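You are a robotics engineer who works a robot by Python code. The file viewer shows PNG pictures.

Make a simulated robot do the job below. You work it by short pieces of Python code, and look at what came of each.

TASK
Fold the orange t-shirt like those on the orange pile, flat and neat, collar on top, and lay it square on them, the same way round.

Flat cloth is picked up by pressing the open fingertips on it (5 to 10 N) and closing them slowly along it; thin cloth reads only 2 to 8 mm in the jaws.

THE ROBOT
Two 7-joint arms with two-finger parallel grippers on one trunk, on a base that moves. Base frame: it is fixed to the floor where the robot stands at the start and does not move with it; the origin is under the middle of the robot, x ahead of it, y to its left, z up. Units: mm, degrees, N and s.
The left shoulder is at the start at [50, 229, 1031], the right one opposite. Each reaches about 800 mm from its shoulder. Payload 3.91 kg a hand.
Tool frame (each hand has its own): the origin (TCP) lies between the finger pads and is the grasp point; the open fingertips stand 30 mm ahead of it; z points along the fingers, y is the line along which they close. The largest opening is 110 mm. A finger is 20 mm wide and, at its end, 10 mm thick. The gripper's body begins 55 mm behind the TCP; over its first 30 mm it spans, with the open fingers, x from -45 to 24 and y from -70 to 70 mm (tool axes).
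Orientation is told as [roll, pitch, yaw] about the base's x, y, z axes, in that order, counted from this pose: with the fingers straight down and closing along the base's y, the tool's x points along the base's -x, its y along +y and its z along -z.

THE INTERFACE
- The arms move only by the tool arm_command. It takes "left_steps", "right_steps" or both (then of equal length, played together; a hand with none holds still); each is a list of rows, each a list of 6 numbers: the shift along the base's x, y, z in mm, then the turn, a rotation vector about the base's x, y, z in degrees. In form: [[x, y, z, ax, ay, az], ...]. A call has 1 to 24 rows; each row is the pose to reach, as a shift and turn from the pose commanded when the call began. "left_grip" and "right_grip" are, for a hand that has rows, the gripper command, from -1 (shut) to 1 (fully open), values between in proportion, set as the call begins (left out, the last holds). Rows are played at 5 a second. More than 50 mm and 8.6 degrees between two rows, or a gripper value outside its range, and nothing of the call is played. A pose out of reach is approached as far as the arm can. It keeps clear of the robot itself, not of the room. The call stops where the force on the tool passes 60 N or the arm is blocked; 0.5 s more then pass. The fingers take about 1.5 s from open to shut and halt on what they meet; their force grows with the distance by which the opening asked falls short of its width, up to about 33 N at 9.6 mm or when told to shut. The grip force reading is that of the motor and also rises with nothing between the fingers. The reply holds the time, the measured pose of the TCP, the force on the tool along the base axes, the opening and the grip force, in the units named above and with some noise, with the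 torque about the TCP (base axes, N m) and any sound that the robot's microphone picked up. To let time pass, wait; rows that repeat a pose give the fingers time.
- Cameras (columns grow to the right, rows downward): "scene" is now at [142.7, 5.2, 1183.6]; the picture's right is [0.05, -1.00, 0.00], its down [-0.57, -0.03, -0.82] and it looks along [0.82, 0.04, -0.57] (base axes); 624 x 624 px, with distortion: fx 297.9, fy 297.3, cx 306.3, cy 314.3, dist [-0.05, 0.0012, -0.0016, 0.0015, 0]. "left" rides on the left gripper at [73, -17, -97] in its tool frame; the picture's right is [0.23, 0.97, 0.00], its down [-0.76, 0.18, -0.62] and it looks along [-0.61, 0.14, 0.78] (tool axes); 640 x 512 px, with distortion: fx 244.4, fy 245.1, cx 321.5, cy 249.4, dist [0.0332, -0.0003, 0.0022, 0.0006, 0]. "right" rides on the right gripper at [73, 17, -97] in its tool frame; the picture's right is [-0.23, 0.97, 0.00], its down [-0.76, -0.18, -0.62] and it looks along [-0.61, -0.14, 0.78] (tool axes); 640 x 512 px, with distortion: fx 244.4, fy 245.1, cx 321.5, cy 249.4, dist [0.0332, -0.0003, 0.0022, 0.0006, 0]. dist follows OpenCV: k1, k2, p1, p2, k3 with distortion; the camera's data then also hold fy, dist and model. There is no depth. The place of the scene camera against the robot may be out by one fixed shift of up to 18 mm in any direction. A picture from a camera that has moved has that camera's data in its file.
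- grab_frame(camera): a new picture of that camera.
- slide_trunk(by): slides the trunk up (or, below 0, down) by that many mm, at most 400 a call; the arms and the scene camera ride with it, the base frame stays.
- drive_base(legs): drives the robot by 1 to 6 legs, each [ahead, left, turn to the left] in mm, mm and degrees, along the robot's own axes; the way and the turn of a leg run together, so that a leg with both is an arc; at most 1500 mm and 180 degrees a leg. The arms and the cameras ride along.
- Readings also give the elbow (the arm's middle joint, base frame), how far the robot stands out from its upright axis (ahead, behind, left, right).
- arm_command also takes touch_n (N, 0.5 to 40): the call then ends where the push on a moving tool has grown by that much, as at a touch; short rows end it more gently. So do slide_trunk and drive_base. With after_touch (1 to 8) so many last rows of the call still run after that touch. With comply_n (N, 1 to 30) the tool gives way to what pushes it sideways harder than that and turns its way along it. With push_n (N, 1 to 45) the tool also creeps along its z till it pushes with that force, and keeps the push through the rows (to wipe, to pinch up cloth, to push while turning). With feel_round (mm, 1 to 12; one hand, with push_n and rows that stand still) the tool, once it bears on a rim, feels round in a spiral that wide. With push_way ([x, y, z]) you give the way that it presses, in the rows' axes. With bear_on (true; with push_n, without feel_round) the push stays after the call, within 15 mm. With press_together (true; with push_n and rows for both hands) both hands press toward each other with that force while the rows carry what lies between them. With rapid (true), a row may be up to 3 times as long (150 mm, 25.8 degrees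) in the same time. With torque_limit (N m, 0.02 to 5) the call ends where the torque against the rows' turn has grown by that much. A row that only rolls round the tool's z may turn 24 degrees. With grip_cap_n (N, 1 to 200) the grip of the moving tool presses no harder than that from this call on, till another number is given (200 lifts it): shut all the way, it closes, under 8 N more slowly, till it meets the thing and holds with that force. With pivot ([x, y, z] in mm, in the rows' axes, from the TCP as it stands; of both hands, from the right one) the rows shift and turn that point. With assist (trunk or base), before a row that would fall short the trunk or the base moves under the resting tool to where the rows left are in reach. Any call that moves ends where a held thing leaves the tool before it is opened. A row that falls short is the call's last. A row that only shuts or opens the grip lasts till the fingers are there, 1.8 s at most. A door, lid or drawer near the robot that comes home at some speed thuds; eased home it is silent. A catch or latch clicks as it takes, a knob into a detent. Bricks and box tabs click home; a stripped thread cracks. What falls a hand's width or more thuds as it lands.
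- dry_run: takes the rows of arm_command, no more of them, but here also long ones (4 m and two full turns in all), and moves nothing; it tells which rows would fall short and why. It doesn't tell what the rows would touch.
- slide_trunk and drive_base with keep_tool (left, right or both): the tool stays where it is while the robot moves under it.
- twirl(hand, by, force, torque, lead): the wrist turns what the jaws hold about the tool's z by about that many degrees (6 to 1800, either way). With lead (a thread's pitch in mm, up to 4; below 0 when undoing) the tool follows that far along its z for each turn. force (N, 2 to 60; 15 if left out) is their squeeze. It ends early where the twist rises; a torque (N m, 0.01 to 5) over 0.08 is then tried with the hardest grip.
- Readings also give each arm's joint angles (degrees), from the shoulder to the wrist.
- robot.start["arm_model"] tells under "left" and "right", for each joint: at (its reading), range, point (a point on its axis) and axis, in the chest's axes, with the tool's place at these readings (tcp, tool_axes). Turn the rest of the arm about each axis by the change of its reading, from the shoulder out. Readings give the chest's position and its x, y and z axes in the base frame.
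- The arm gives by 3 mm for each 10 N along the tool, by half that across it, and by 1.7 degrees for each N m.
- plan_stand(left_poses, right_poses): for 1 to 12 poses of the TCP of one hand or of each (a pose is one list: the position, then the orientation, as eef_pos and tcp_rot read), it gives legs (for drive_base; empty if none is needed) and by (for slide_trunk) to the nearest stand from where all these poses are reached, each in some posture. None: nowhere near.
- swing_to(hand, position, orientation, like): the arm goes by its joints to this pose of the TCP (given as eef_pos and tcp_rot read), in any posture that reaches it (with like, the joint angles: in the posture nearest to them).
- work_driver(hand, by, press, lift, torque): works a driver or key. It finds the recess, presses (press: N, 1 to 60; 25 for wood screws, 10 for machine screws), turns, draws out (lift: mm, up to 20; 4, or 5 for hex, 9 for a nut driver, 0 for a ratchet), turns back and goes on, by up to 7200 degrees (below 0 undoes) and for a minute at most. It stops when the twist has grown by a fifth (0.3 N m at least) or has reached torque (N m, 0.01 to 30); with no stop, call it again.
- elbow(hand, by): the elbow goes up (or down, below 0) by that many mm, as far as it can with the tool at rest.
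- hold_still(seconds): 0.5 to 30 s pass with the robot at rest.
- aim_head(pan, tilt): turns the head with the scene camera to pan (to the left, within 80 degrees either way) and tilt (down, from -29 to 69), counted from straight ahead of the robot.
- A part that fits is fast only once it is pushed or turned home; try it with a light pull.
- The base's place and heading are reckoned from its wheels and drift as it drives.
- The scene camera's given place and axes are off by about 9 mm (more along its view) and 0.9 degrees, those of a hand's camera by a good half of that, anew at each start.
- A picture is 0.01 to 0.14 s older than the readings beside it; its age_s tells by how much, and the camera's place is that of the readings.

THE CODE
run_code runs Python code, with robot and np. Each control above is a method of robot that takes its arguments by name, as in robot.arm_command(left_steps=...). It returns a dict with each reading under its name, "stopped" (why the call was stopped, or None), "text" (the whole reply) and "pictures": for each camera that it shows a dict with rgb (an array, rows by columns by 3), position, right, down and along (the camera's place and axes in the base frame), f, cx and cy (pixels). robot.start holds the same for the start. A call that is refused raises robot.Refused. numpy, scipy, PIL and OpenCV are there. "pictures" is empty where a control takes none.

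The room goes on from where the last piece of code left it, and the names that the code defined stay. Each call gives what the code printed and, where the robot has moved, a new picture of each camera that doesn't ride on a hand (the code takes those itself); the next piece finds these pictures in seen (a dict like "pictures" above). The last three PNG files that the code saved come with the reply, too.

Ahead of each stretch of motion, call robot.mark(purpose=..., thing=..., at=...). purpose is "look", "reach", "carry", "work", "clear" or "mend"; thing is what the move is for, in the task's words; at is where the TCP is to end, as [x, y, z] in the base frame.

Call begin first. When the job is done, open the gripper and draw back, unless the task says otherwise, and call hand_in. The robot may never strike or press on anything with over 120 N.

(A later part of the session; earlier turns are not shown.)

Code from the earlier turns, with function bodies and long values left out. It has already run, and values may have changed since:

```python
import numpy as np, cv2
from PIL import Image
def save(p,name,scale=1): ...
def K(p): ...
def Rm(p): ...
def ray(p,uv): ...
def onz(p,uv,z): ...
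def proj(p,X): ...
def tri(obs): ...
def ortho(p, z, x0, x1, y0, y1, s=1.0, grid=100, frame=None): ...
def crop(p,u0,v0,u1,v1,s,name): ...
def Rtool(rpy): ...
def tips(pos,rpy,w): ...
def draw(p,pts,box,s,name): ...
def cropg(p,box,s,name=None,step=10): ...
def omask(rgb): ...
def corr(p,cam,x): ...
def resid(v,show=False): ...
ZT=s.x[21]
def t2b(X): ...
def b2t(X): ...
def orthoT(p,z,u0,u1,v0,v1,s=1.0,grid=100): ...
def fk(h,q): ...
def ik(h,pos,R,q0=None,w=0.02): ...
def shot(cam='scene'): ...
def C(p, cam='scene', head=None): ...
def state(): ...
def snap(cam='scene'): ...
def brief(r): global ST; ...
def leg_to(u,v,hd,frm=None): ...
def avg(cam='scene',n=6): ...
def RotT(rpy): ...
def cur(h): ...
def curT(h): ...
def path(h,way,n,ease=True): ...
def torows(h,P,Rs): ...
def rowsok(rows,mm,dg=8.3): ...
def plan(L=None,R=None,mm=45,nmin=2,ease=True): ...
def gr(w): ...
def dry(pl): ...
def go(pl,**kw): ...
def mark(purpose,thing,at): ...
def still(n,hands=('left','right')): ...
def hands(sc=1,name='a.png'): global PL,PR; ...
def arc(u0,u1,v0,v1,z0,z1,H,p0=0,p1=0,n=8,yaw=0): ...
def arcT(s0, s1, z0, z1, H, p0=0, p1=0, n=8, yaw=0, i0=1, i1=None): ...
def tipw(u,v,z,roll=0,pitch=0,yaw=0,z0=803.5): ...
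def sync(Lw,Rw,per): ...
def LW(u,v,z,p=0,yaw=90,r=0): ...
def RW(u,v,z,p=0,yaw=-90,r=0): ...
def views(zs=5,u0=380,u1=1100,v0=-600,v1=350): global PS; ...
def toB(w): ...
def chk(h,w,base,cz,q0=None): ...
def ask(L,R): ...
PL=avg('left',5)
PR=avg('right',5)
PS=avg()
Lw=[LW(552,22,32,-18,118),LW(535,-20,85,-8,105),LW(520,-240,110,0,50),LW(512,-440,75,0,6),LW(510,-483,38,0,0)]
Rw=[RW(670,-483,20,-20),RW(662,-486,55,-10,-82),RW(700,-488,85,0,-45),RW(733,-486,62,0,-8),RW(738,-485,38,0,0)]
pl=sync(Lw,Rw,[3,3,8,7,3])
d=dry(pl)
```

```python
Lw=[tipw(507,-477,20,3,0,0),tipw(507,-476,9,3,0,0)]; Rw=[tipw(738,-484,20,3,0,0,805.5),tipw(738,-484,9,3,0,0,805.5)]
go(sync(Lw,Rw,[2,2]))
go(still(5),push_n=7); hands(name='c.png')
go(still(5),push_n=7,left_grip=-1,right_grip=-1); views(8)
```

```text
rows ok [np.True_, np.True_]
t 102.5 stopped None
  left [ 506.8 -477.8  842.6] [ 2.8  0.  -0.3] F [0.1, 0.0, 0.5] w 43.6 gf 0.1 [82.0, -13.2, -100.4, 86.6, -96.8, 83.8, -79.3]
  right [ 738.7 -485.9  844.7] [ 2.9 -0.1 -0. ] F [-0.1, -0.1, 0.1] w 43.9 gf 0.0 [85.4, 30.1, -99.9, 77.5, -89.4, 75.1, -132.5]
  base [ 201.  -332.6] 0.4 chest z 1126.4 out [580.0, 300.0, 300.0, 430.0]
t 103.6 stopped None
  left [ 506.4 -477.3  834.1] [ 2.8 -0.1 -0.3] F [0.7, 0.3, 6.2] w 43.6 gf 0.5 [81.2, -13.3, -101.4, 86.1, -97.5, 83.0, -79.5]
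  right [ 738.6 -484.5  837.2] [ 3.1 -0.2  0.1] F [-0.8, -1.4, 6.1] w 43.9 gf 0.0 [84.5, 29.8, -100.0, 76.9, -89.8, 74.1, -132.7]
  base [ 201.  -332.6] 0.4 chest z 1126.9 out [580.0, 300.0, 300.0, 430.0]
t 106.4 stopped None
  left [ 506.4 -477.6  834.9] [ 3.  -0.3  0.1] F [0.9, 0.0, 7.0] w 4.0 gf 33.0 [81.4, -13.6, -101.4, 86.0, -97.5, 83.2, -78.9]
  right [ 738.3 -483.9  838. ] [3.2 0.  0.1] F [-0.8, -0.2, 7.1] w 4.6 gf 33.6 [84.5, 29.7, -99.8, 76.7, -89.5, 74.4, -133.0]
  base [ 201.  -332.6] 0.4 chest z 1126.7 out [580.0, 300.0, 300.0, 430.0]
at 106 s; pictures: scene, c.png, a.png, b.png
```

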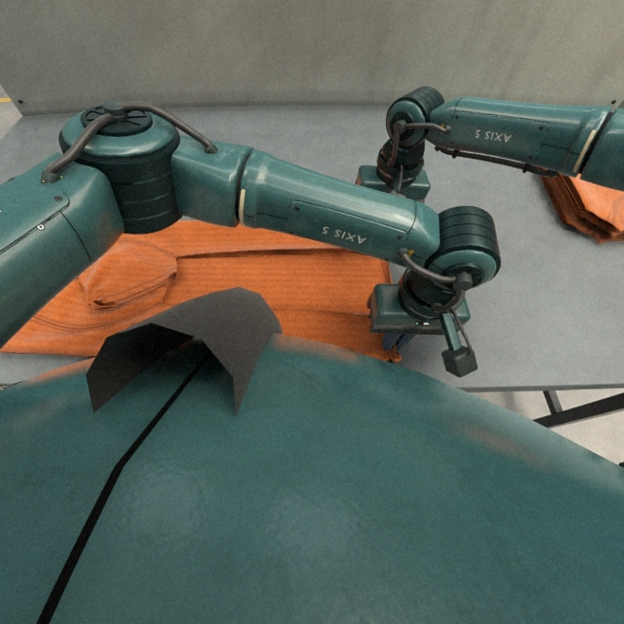

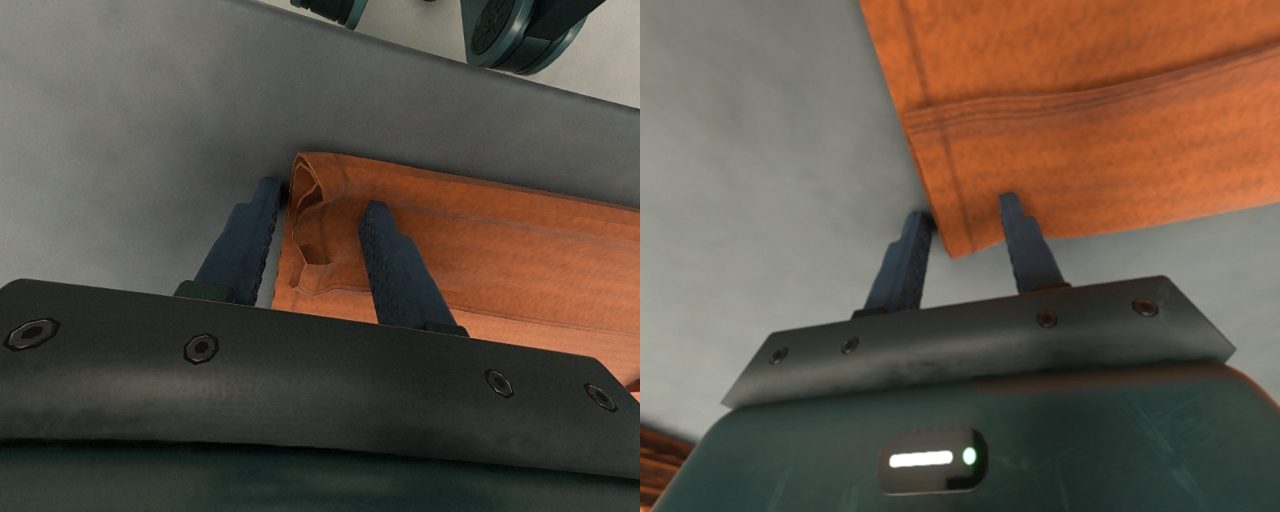

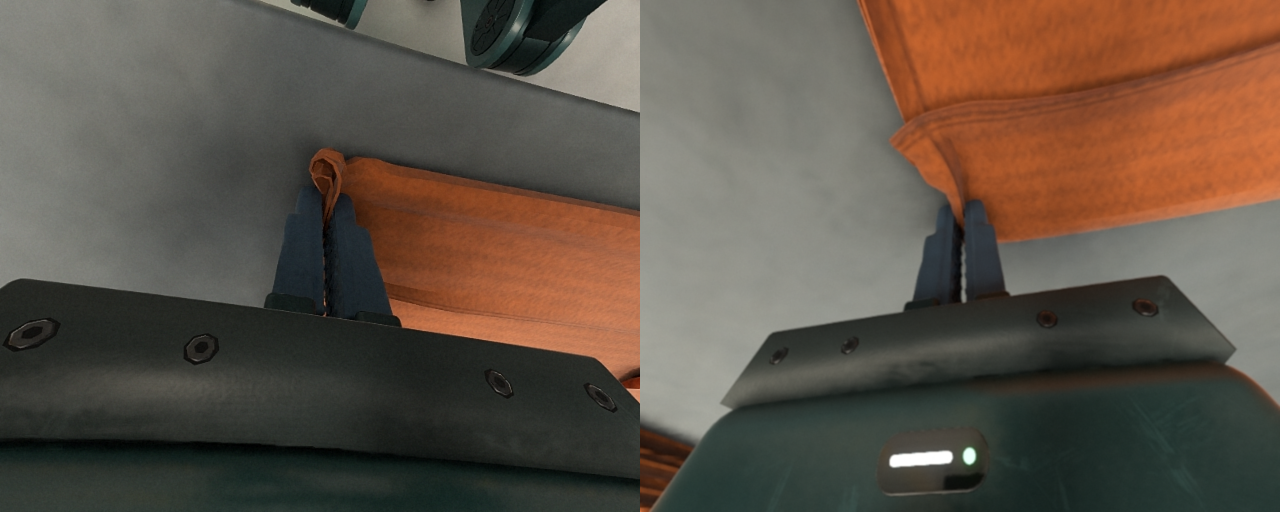

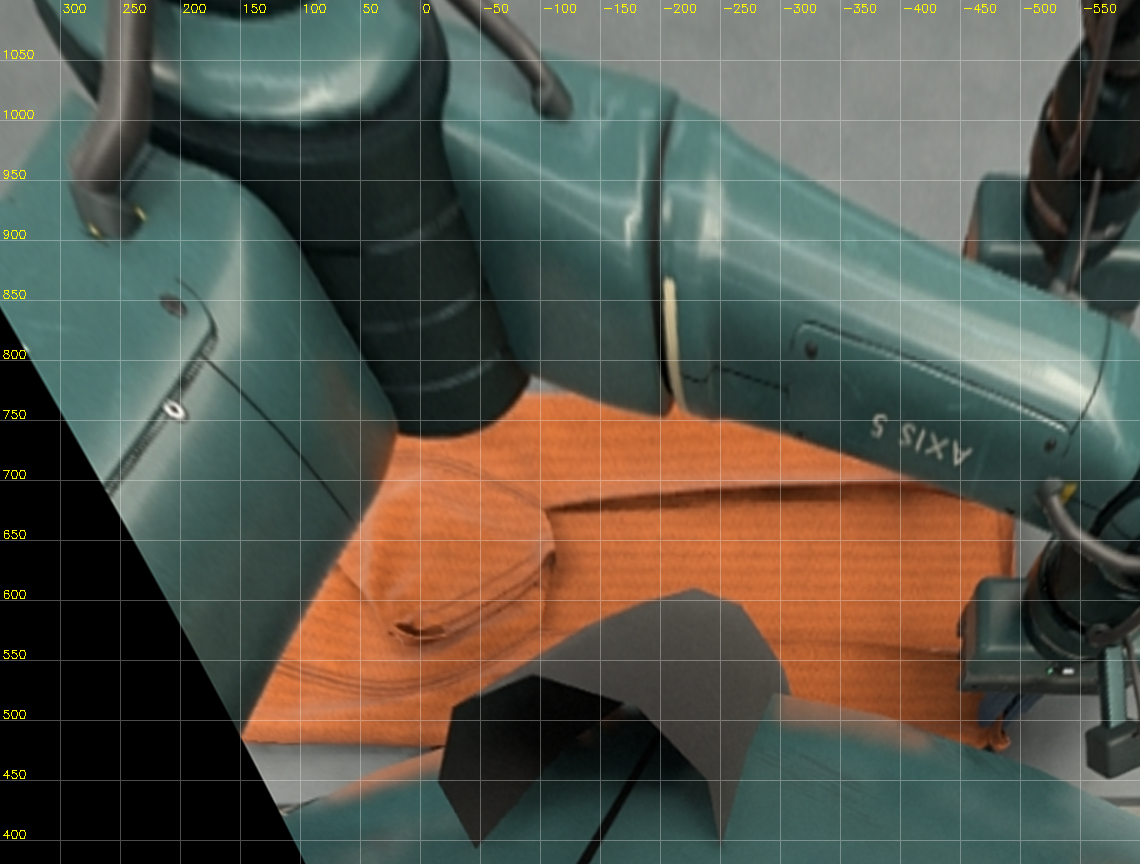

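```python
def HL(v,z,r=0,u=506.5,p=0): return tipw(u,v,z,r,p,0,803.5)
def HR(v,z,r=0,u=738.3,p=0): return tipw(u,v,z,r,p,0,805.5)
for base,cz in (((201,-332.6,0.4),1126),((230,0,0),1126),((215,0,0),1126),((230,15,0),1126)):
    print(base)
    W=[(-200,268,-12,22)] if base[1]<-100 else [(-200,268,-12,22),(-170,285,-10,15),(-50,180,-5,5),(100,30,0,0),(140,0,0,0)]
    for v,z,rl,rr in W: print('  ',v,z,chk('left',HL(v,z,rl),base,cz),chk('right',HR(v,z,rr),base,cz))
Lw=[HL(-445,38,2),HL(-370,110,-2),HL(-285,192,-7),HL(-200,268,-12)]
Rw=[HR(-451,38,4),HR(-376,110,9),HR(-290,192,16),HR(-203,270,22)]
pl=sync(Lw,Rw,[4,4,4,5]); d=dry(pl)
```

```text
(201, -332.6, 0.4)
   -200 268 (307, np.float64(0.0), array([ 99.,  49., -64., 127., -63.,  99., -95.])) (580, np.float64(0.0), array([ 104.,   -7.,  -82.,   44.,  -72.,   87., -126.]))
(230, 0, 0)
   -200 268 (473, np.float64(0.0), array([103., -16., -71.,  86., -81.,  95., -75.])) (486, np.float64(0.0), array([ 103.,   46.,  -82.,   82.,  -66.,   94., -139.]))
   -170 285 (462, np.float64(0.0), array([105., -12., -69.,  89., -78.,  98., -74.])) (491, np.float64(0.0), array([ 107.,   39.,  -84.,   81.,  -68.,   98., -134.]))
   -50 180 (353, np.float64(0.0), array([ 96.,   9., -80., 117., -81.,  92., -71.])) (492, np.float64(0.0), array([ 101.,   20.,  -92.,   80.,  -78.,   90., -120.]))
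   100 30 (271, np.float64(0.0), array([  88.,   35., -105.,  135., -103.,   80.,  -79.])) (569, np.float64(0.0), array([  86.,  -11.,  -99.,   51.,  -88.,   81., -118.]))
   140 0 (264, np.float64(0.0), array([  86.,   44., -111.,  136., -110.,   76.,  -84.])) (597, np.float64(3.3), array([  78.,  -20.,  -90.,   37., -100.,   83., -123.]))
(215, 0, 0)
   -200 268 (481, np.float64(0.0), array([103., -15., -71.,  84., -81.,  95., -78.])) (500, np.float64(0.0), array([ 103.,   44.,  -82.,   78.,  -66.,   95., -141.]))
   -170 285 (470, np.float64(0.0), array([105., -11., -70.,  87., -78.,  98., -77.])) (505, np.float64(0.0), array([ 107.,   37.,  -84.,   76.,  -69.,   98., -136.]))
   -50 180 (363, np.float64(0.0), array([ 96.,   9., -80., 115., -82.,  93., -74.])) (506, np.float64(0.0), array([ 100.,   19.,  -92.,   76.,  -78.,   90., -123.]))
   100 30 (283, np.float64(0.0), array([  88.,   36., -104.,  132., -102.,   80.,  -82.])) (581, np.float64(0.0), array([  85.,  -13.,  -98.,   44.,  -88.,   82., -123.]))
   140 0 (277, np.float64(0.0), array([  86.,   44., -110.,  134., -108.,   76.,  -87.])) (609, np.float64(8.7), array([  78.,  -20.,  -90.,   35., -100.,   81., -125.]))
(230, 15, 0)
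   -200 268 (486, np.float64(0.0), array([104., -18., -71.,  82., -82.,  94., -76.])) (488, np.float64(0.0), array([ 103.,   48.,  -82.,   82.,  -66.,   95., -141.]))
   -170 285 (474, np.float64(0.0), array([105., -15., -69.,  86., -78.,  98., -75.])) (491, np.float64(0.0), array([ 107.,   41.,  -84.,   81.,  -68.,   99., -135.]))
   -50 180 (364, np.float64(0.0), array([ 96.,   6., -80., 114., -82.,  93., -70.])) (487, np.float64(0.0), array([ 101.,   23.,  -92.,   82.,  -78.,   90., -121.]))
   100 30 (278, np.float64(0.0), array([  87.,   32., -104.,  133., -103.,   80.,  -77.])) (560, np.float64(0.0), array([  86.,   -8.,  -99.,   55.,  -88.,   81., -117.]))
   140 0 (269, np.float64(0.0), array([  86.,   40., -110.,  135., -109.,   76.,  -82.])) (588, np.float64(0.0), array([  82.,  -18., -100.,   39.,  -90.,   79., -122.]))
rows ok [np.True_, np.True_]
rows 17 every row is in reach
at 106 s; pictures: scene
```

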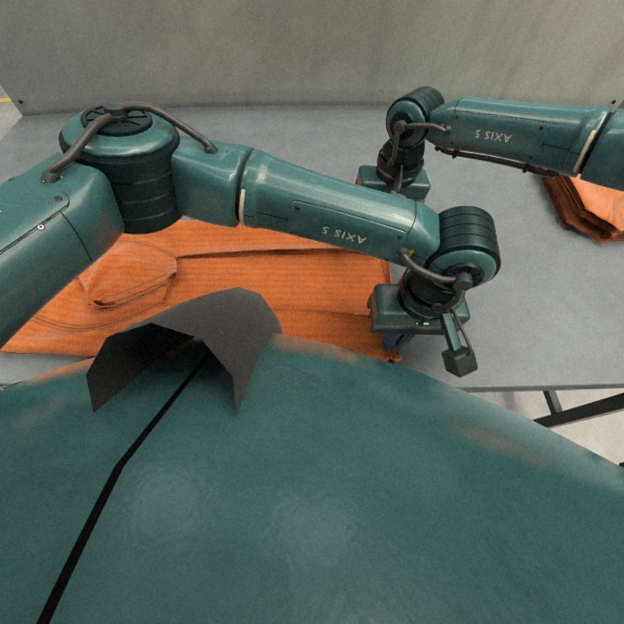

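```python
Lw=[HL(-445,38,2),HL(-368,112,-3),HL(-280,197,-9),HL(-192,274,-15)]
Rw=[HR(-451,38,4),HR(-374,112,9),HR(-285,197,16),HR(-195,276,23)]
pl=sync(Lw,Rw,[5,4,5,6]); d=dry(pl)
mark("work","orange t-shirt: fold the hem up to the shoulders",(620,100,860))
if 'short' not in d['text']:
    go(pl); hands(name='c.png')
    if ST['left_width']>2 and ST['right_width']>2:
        lg=leg_to(228,12,0); print(lg)
        r=robot.drive_base(legs=[lg],keep_tool="both"); brief(r); views(5)
```

```text
rows ok [np.True_, np.True_]
rows 20 every row is in reach
t 111.5 stopped None
  left [ 507.6 -183.3 1103.2] [-15.2   0.   -0.3] F [0.4, 0.1, -0.3] w 4.0 gf 32.8 [99.9, 53.5, -65.0, 127.6, -61.2, 96.5, -99.2]
  right [ 738.6 -207.6 1105. ] [22.5  0.   0.1] F [-0.3, 0.0, -0.3] w 4.3 gf 33.3 [103.5, -8.3, -79.9, 42.1, -73.2, 87.2, -126.5]
  base [ 201.  -332.6] 0.4 chest z 1126.0 out [580.0, 300.0, 530.0, 300.0]
[28.11403199317069, 344.51263283355087, -0.3770486324817188]
t 119.5 stopped None
  left [ 510.6 -183.4 1103.6] [-15.1   0.    0.1] F [0.8, 0.0, -0.3] w 4.0 gf 32.8 [110.1, -11.8, -76.9, 87.8, -73.9, 84.3, -76.6]
  right [ 741.  -206.  1105.6] [22.5 -0.1  0.1] F [-0.7, -0.1, -0.3] w 4.3 gf 32.8 [99.9, 46.4, -76.5, 81.4, -68.0, 97.1, -139.0]
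  base [231.6  10.2] 0.1 chest z 1126.0 out [560.0, 300.0, 300.0, 500.0]
at 120 s; pictures: scene, c.png, a.png, b.png
```

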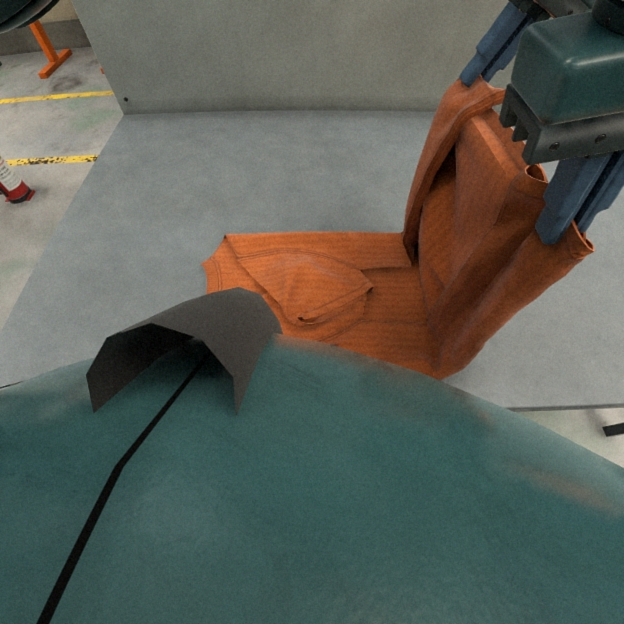

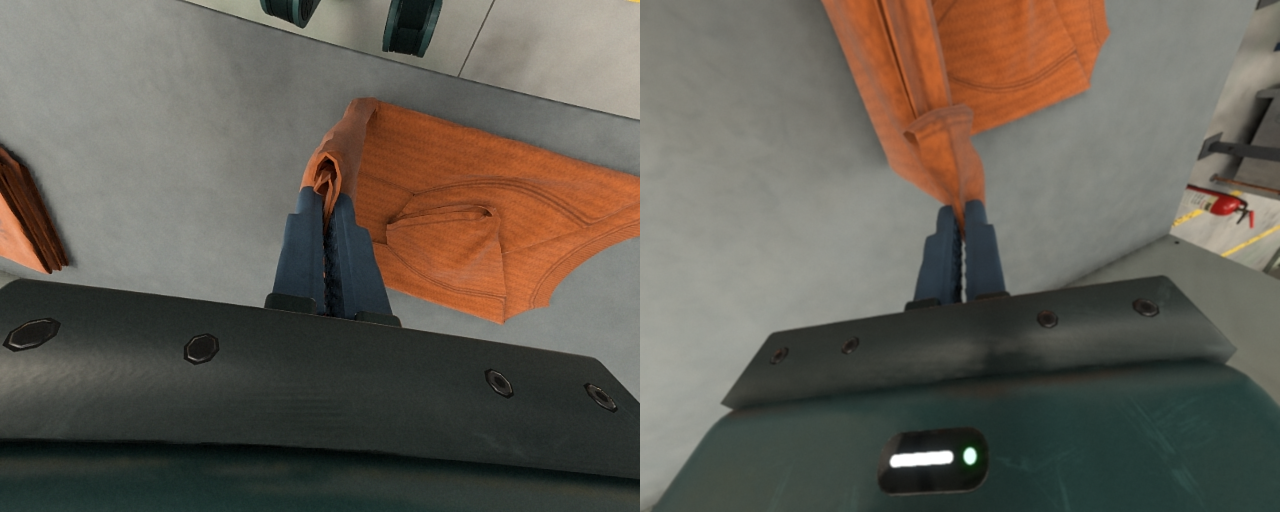

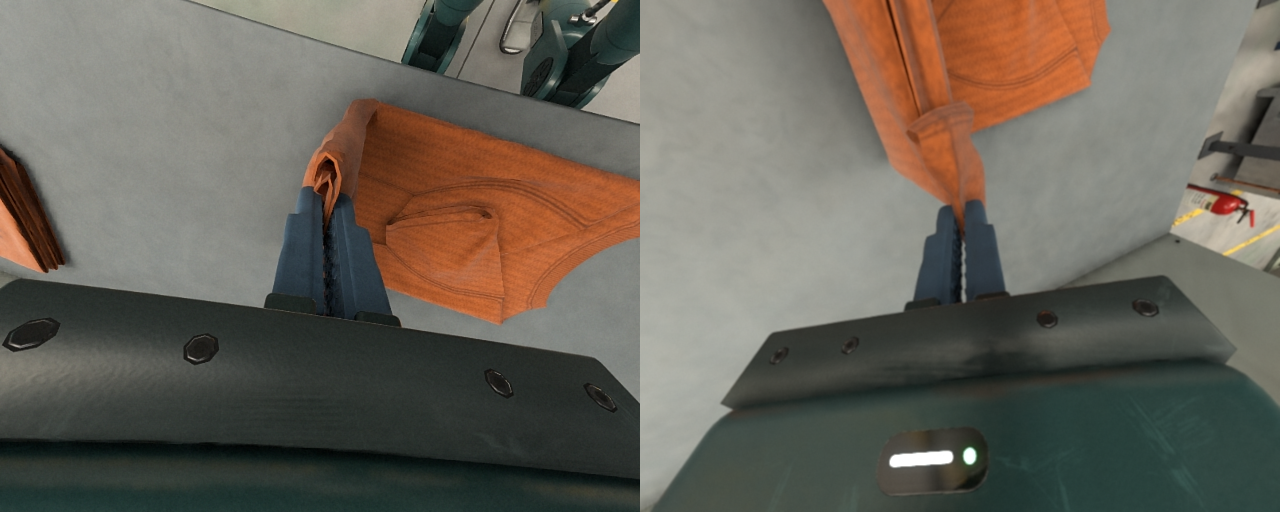

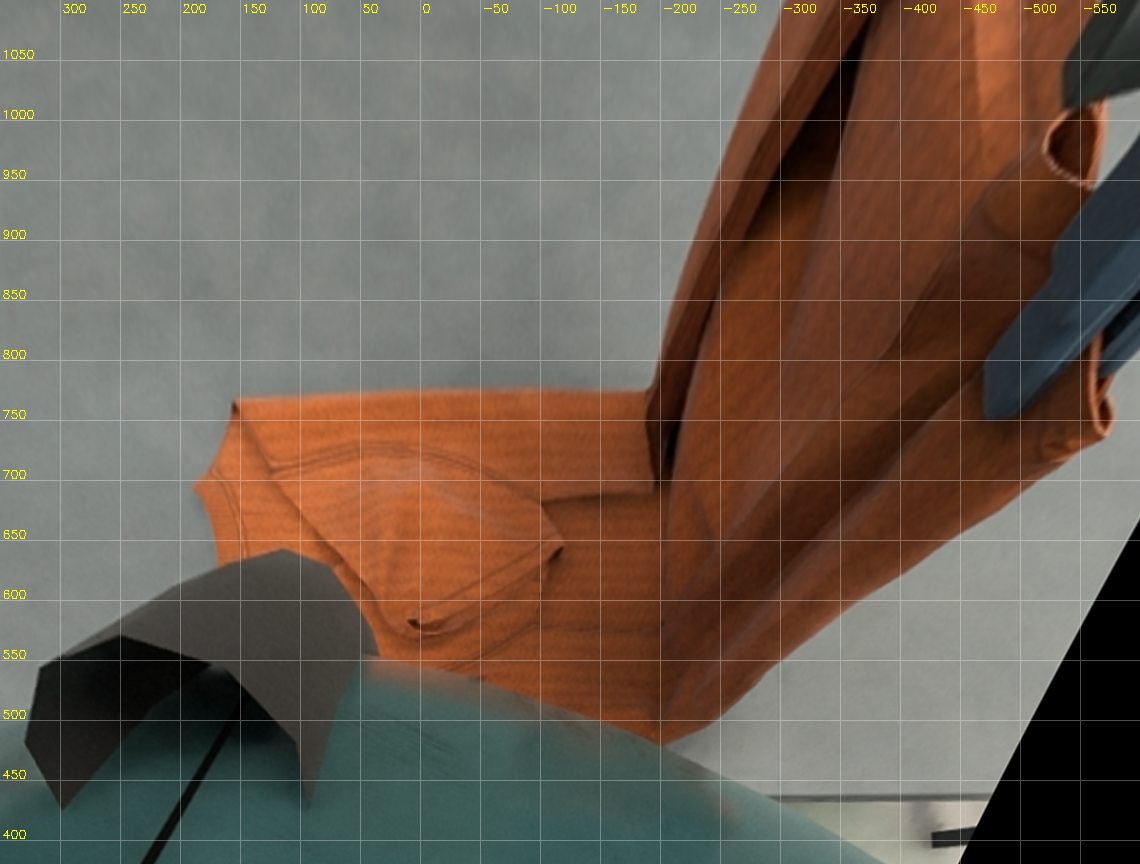

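```python
PL=avg('left',4); PR=avg('right',4)
Image.fromarray(orthoT(C(PL,'left'),ZT+5,420,820,-300,240,2,20)).save('a.png')
Image.fromarray(orthoT(C(PR,'right'),ZT+5,420,820,-300,240,2,20)).save('b.png')
cropg(PS,(380,50,624,400),3,'c.png')
```

```text
at 120 s; pictures: a.png, b.png, c.png
```

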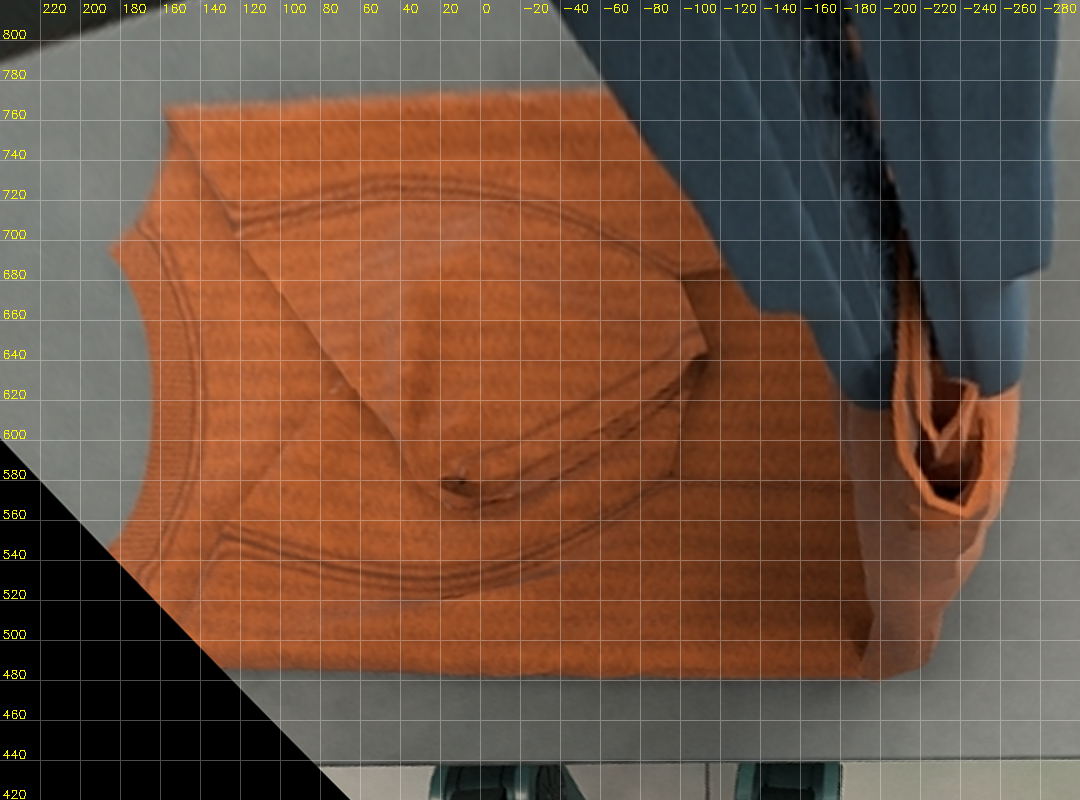

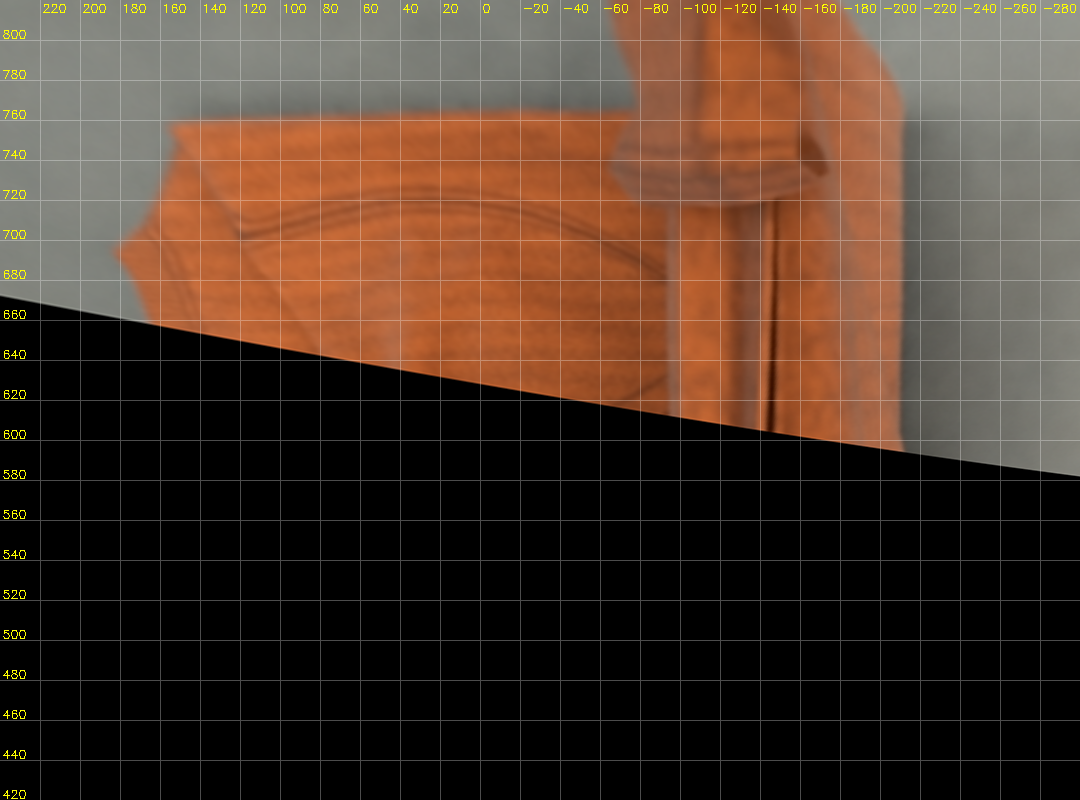

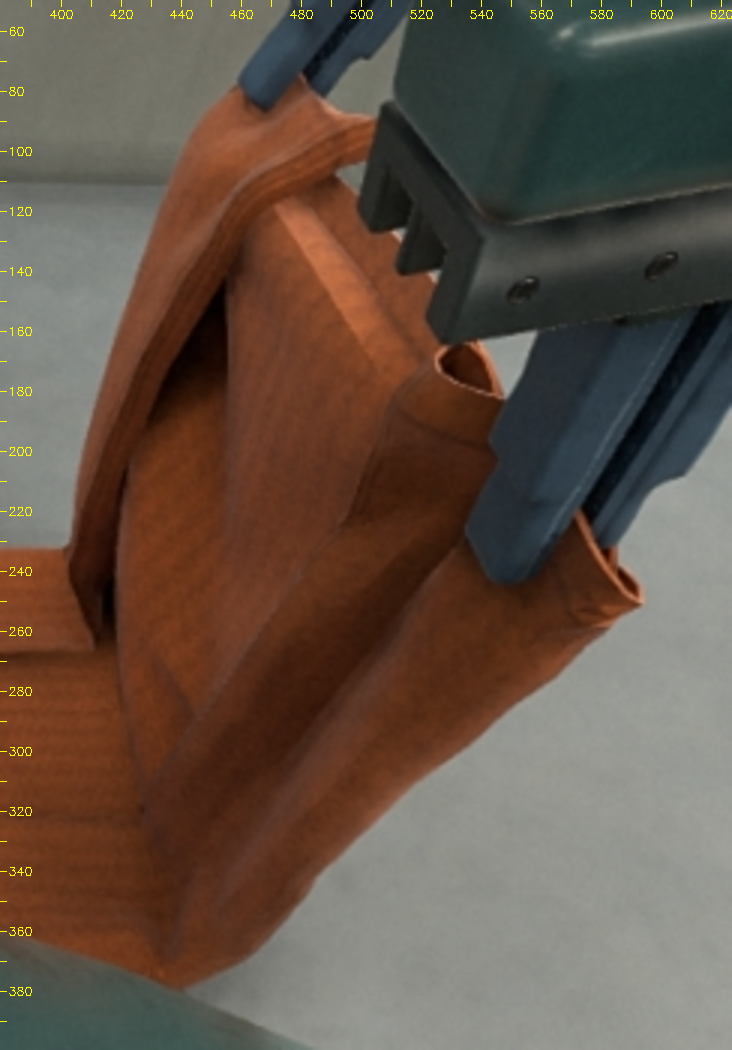

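```python
uL,uR=509,743
Lw=[HL(-160,288,-13,uL),HL(-100,237,-10,uL),HL(-20,158,-7,uL),HL(50,89,-5,uL),HL(103,38,-5,uL)]
Rw=[HR(-163,288,18,uR),HR(-103,237,12,uR),HR(-23,158,5,uR),HR(47,89,0,uR),HR(100,38,-4,uR)]
pl=sync(Lw,Rw,[3,4,5,5,6]); d=dry(pl)
if 'short' not in d['text']:
    go(pl); views(10)
    Image.fromarray(np.hstack([orthoT(C(PL,'left'),ZT+8,440,640,20,220,3,20),orthoT(C(PR,'right'),ZT+8,620,820,20,220,3,20)])).save('c.png')
```

```text
rows ok [np.True_, np.True_]
rows 23 every row is in reach
t 124.6 stopped None
  left [508.7 105.9 871.1] [-5.2 -0.1  0.1] F [0.7, -0.2, -0.1] w 4.0 gf 33.0 [88.2, 38.4, -104.2, 136.4, -103.1, 75.4, -80.5]
  right [742.9 101.9 873.2] [-4.   0.1 -0. ] F [-0.2, -0.6, -0.1] w 4.3 gf 32.8 [86.1, -12.1, -98.2, 48.3, -89.8, 85.5, -119.3]
  base [231.6  10.3] 0.1 chest z 1126.5 out [560.0, 300.0, 470.0, 300.0]
at 126 s; pictures: scene, a.png, b.png, c.png
```

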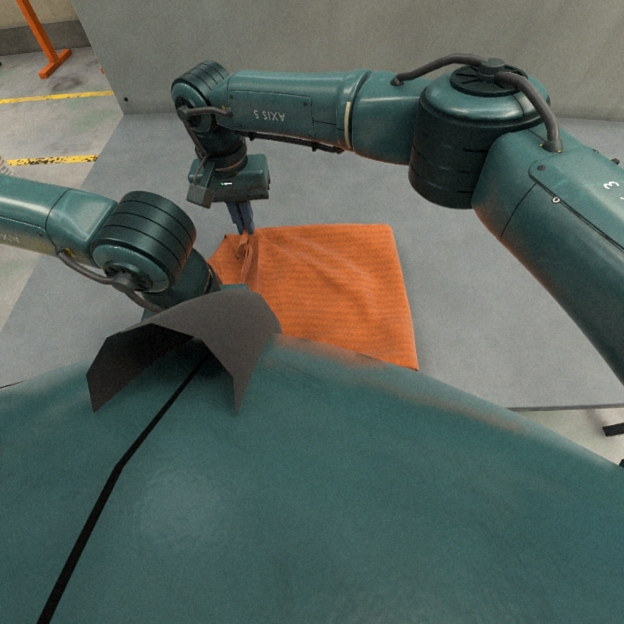

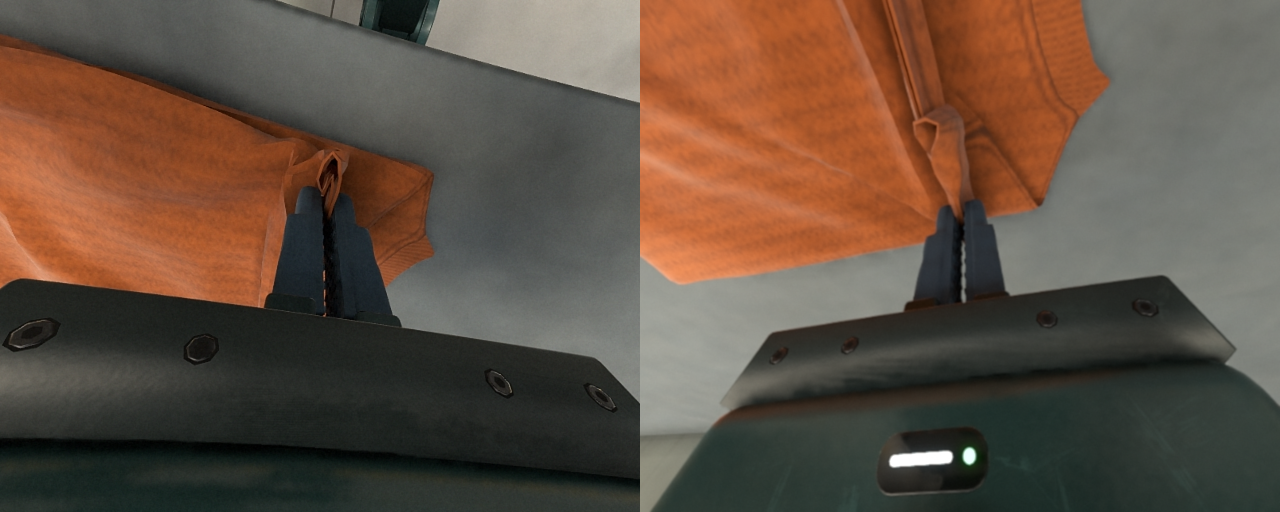

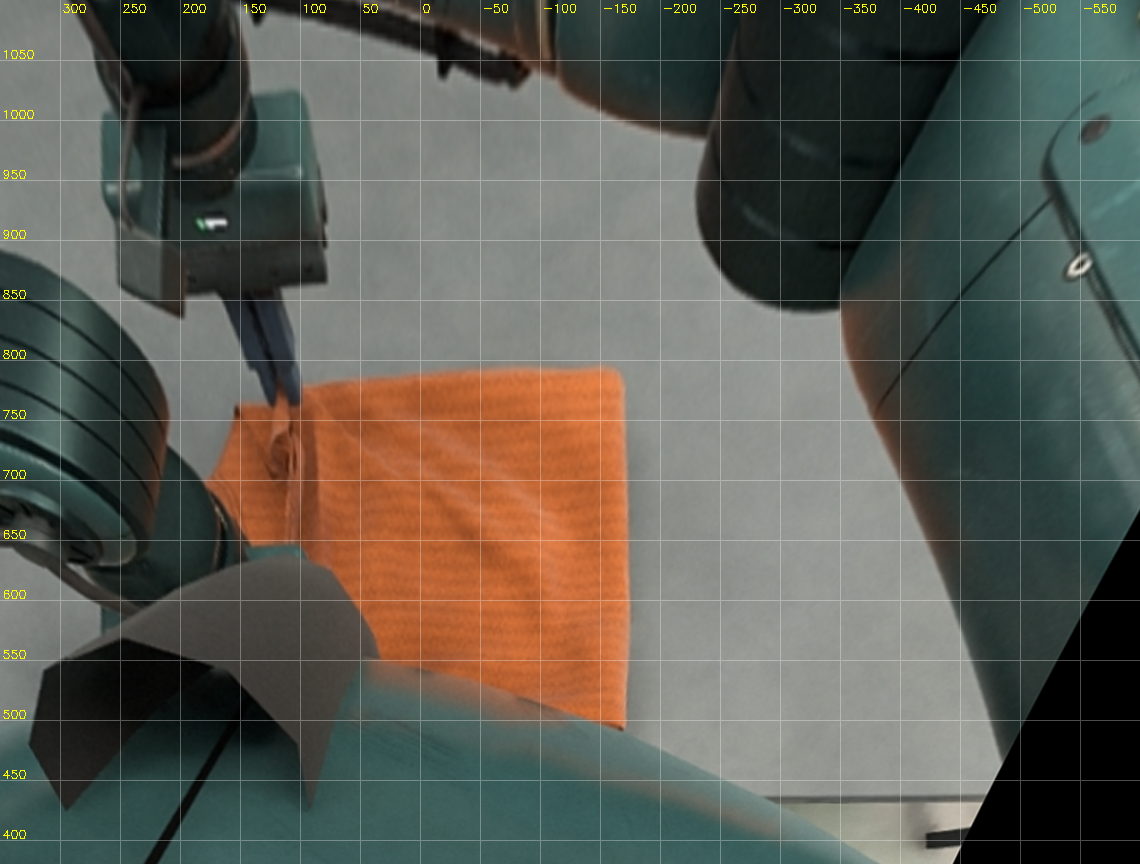

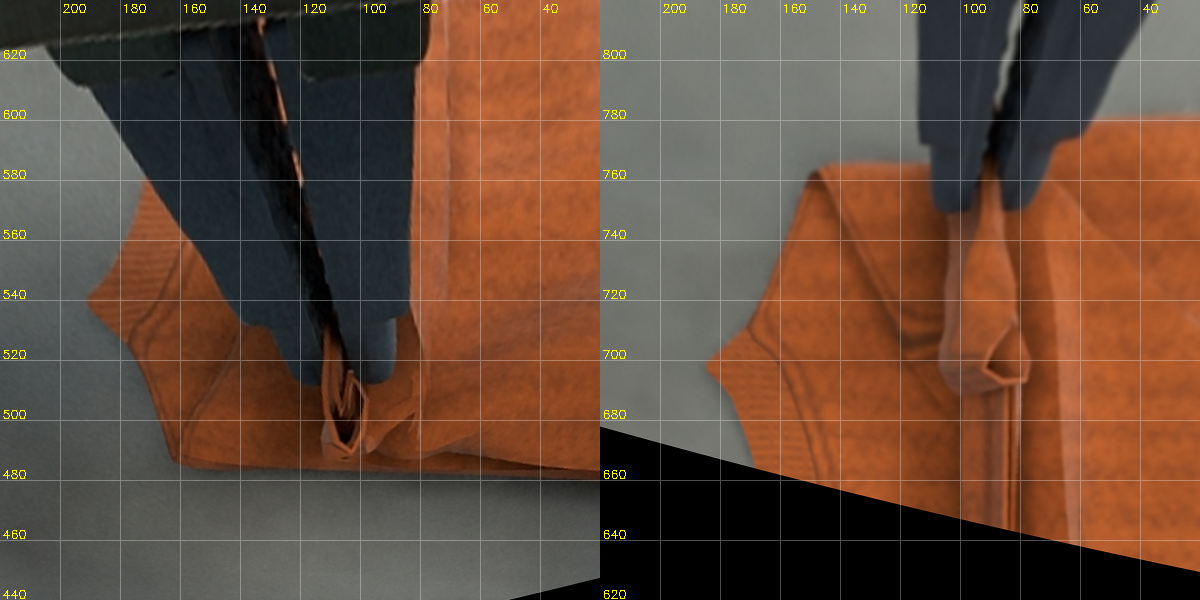

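```python
Lw=[HL(124,24,-12,507)]; Rw=[HR(120,24,-7,739)]
pl=sync(Lw,Rw,[4]); d=dry(pl)
if 'short' not in d['text']:
    go(pl); mark("clear","orange t-shirt",Lw[-1])
    go(still(3),left_grip=gr(58),right_grip=gr(58)); views(10)
    Image.fromarray(np.hstack([orthoT(C(PL,'left'),ZT+8,440,640,20,220,3,20),orthoT(C(PR,'right'),ZT+8,620,820,20,220,3,20)])).save('c.png')
```

```text
rows ok [np.True_, np.True_]
rows 4 every row is in reach
t 131.2 stopped None
  left [506.6 129.8 857.5] [-11.8  -0.2  -0. ] F [0.6, -0.5, -0.1] w 4.0 gf 32.7 [85.1, 49.5, -106.0, 139.3, -107.8, 68.0, -88.0]
  right [738.4 123.2 859.5] [-6.8 -0.1  0.2] F [-0.1, -0.5, 0.2] w 4.3 gf 32.7 [84.3, -19.6, -100.0, 38.4, -90.7, 86.6, -121.6]
  base [231.6  10.3] 0.1 chest z 1126.5 out [550.0, 300.0, 520.0, 300.0]
t 132.9 stopped None
  left [506.5 129.8 857.4] [-11.7  -0.1   0.1] F [0.3, 0.1, -0.1] w 57.8 gf 0.0 [85.1, 49.4, -106.0, 139.2, -107.8, 68.1, -88.0]
  right [738.3 123.3 859.7] [-6.8 -0.1  0.2] F [0.0, -0.1, 0.0] w 57.8 gf 0.1 [84.3, -19.5, -99.9, 38.6, -90.7, 86.6, -121.5]
  base [231.6  10.3] 0.1 chest z 1126.5 out [550.0, 300.0, 520.0, 300.0]
at 134 s; pictures: scene, a.png, b.png, c.png
```

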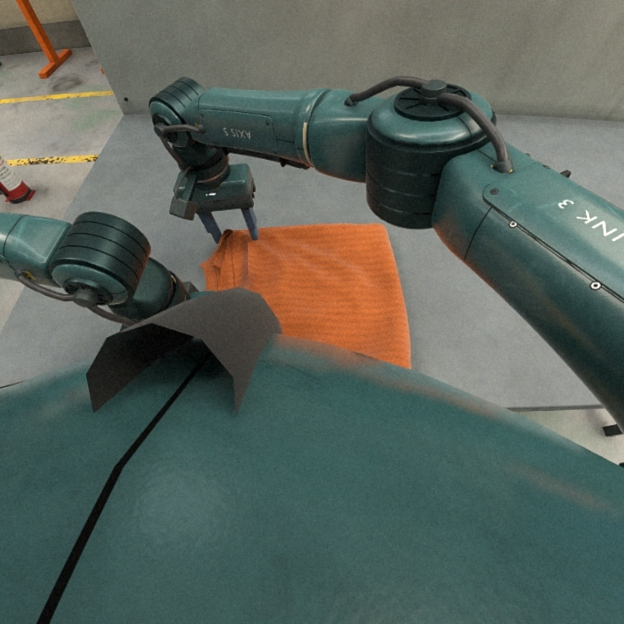

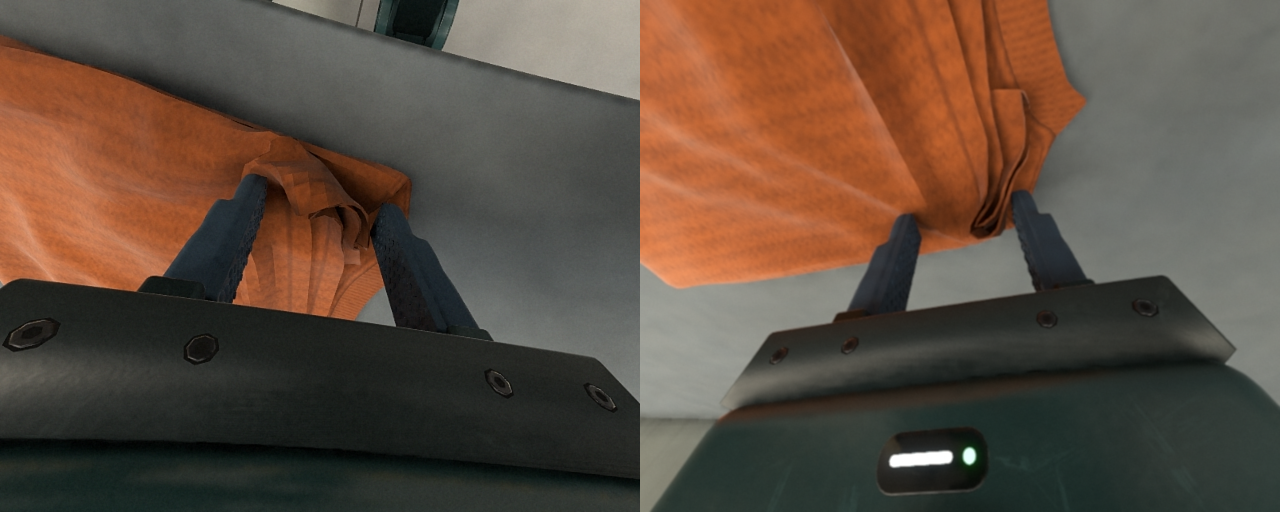

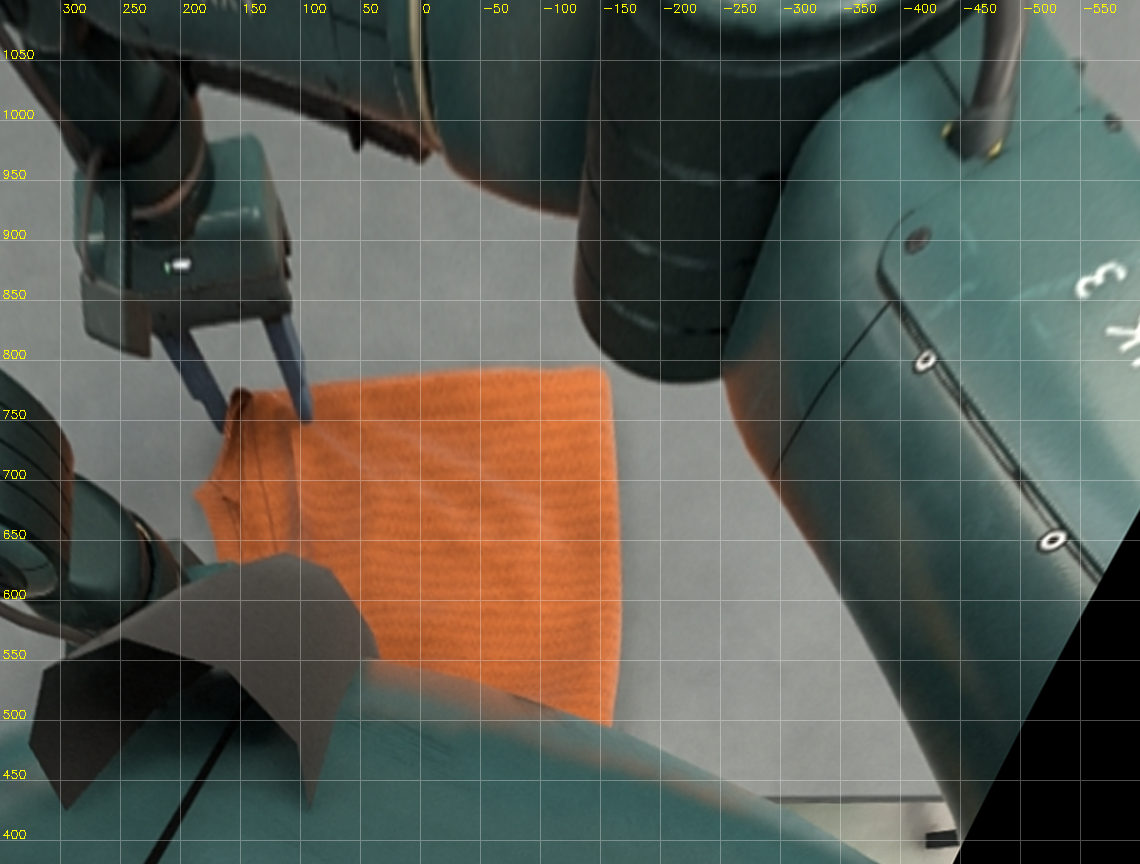

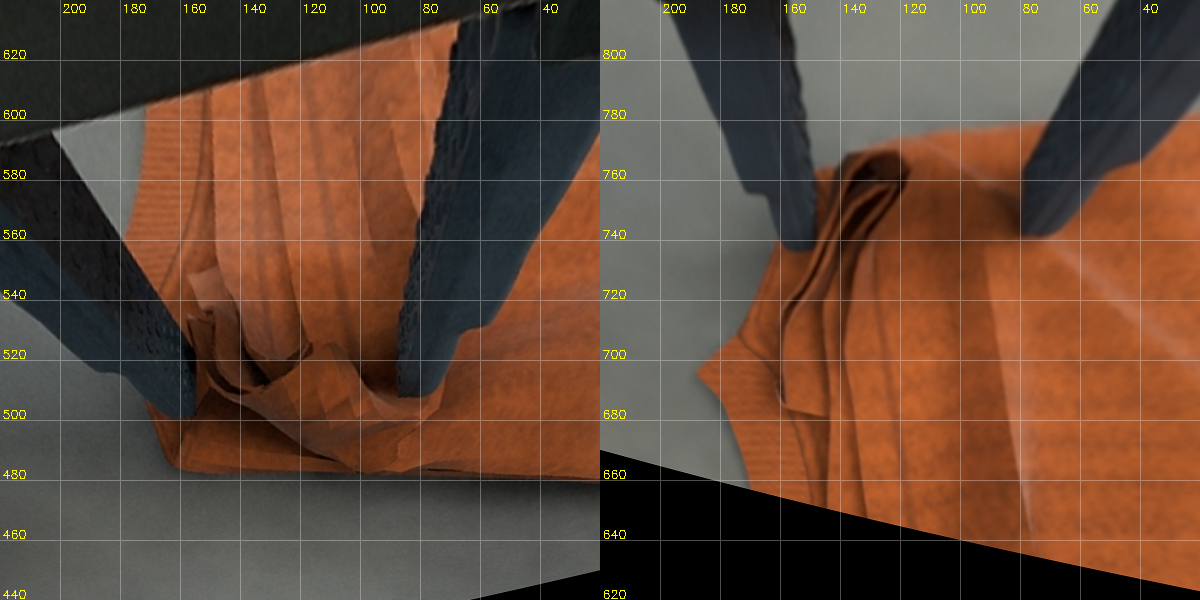

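```python
Lw=[HL(148,20,-6,503),HL(166,22,0,502),HL(160,42,3,505)]; Rw=[HR(136,22,-2,738),HR(150,24,3,738),HR(146,42,3,738)]
pl=sync(Lw,Rw,[3,3,3]); d=dry(pl)
mark("work","orange t-shirt: smooth the hem corners",Lw[-1])
if 'short' not in d['text']:
    go(pl); views(10)
    Image.fromarray(np.hstack([orthoT(C(PL,'left'),ZT+8,440,640,20,220,3,20),orthoT(C(PR,'right'),ZT+8,620,820,20,220,3,20)])).save('c.png')
```

```text
rows ok [np.True_, np.True_]
rows 9 every row is in reach
t 136.3 stopped None
  left [505.4 158.5 875.5] [ 2.9  0.3 -0. ] F [-0.1, 0.0, -0.1] w 57.8 gf 0.1 [92.1, 44.3, -107.0, 139.3, -100.4, 81.6, -84.3]
  right [738.7 144.8 877.1] [ 2.8 -0.2 -0.1] F [0.0, 0.0, -0.3] w 57.8 gf 0.1 [85.4, -15.9, -95.5, 44.3, -88.9, 81.3, -119.7]
  base [231.6  10.3] 0.1 chest z 1124.8 out [550.0, 300.0, 500.0, 300.0]
at 136 s; pictures: scene, a.png, b.png, c.png
```

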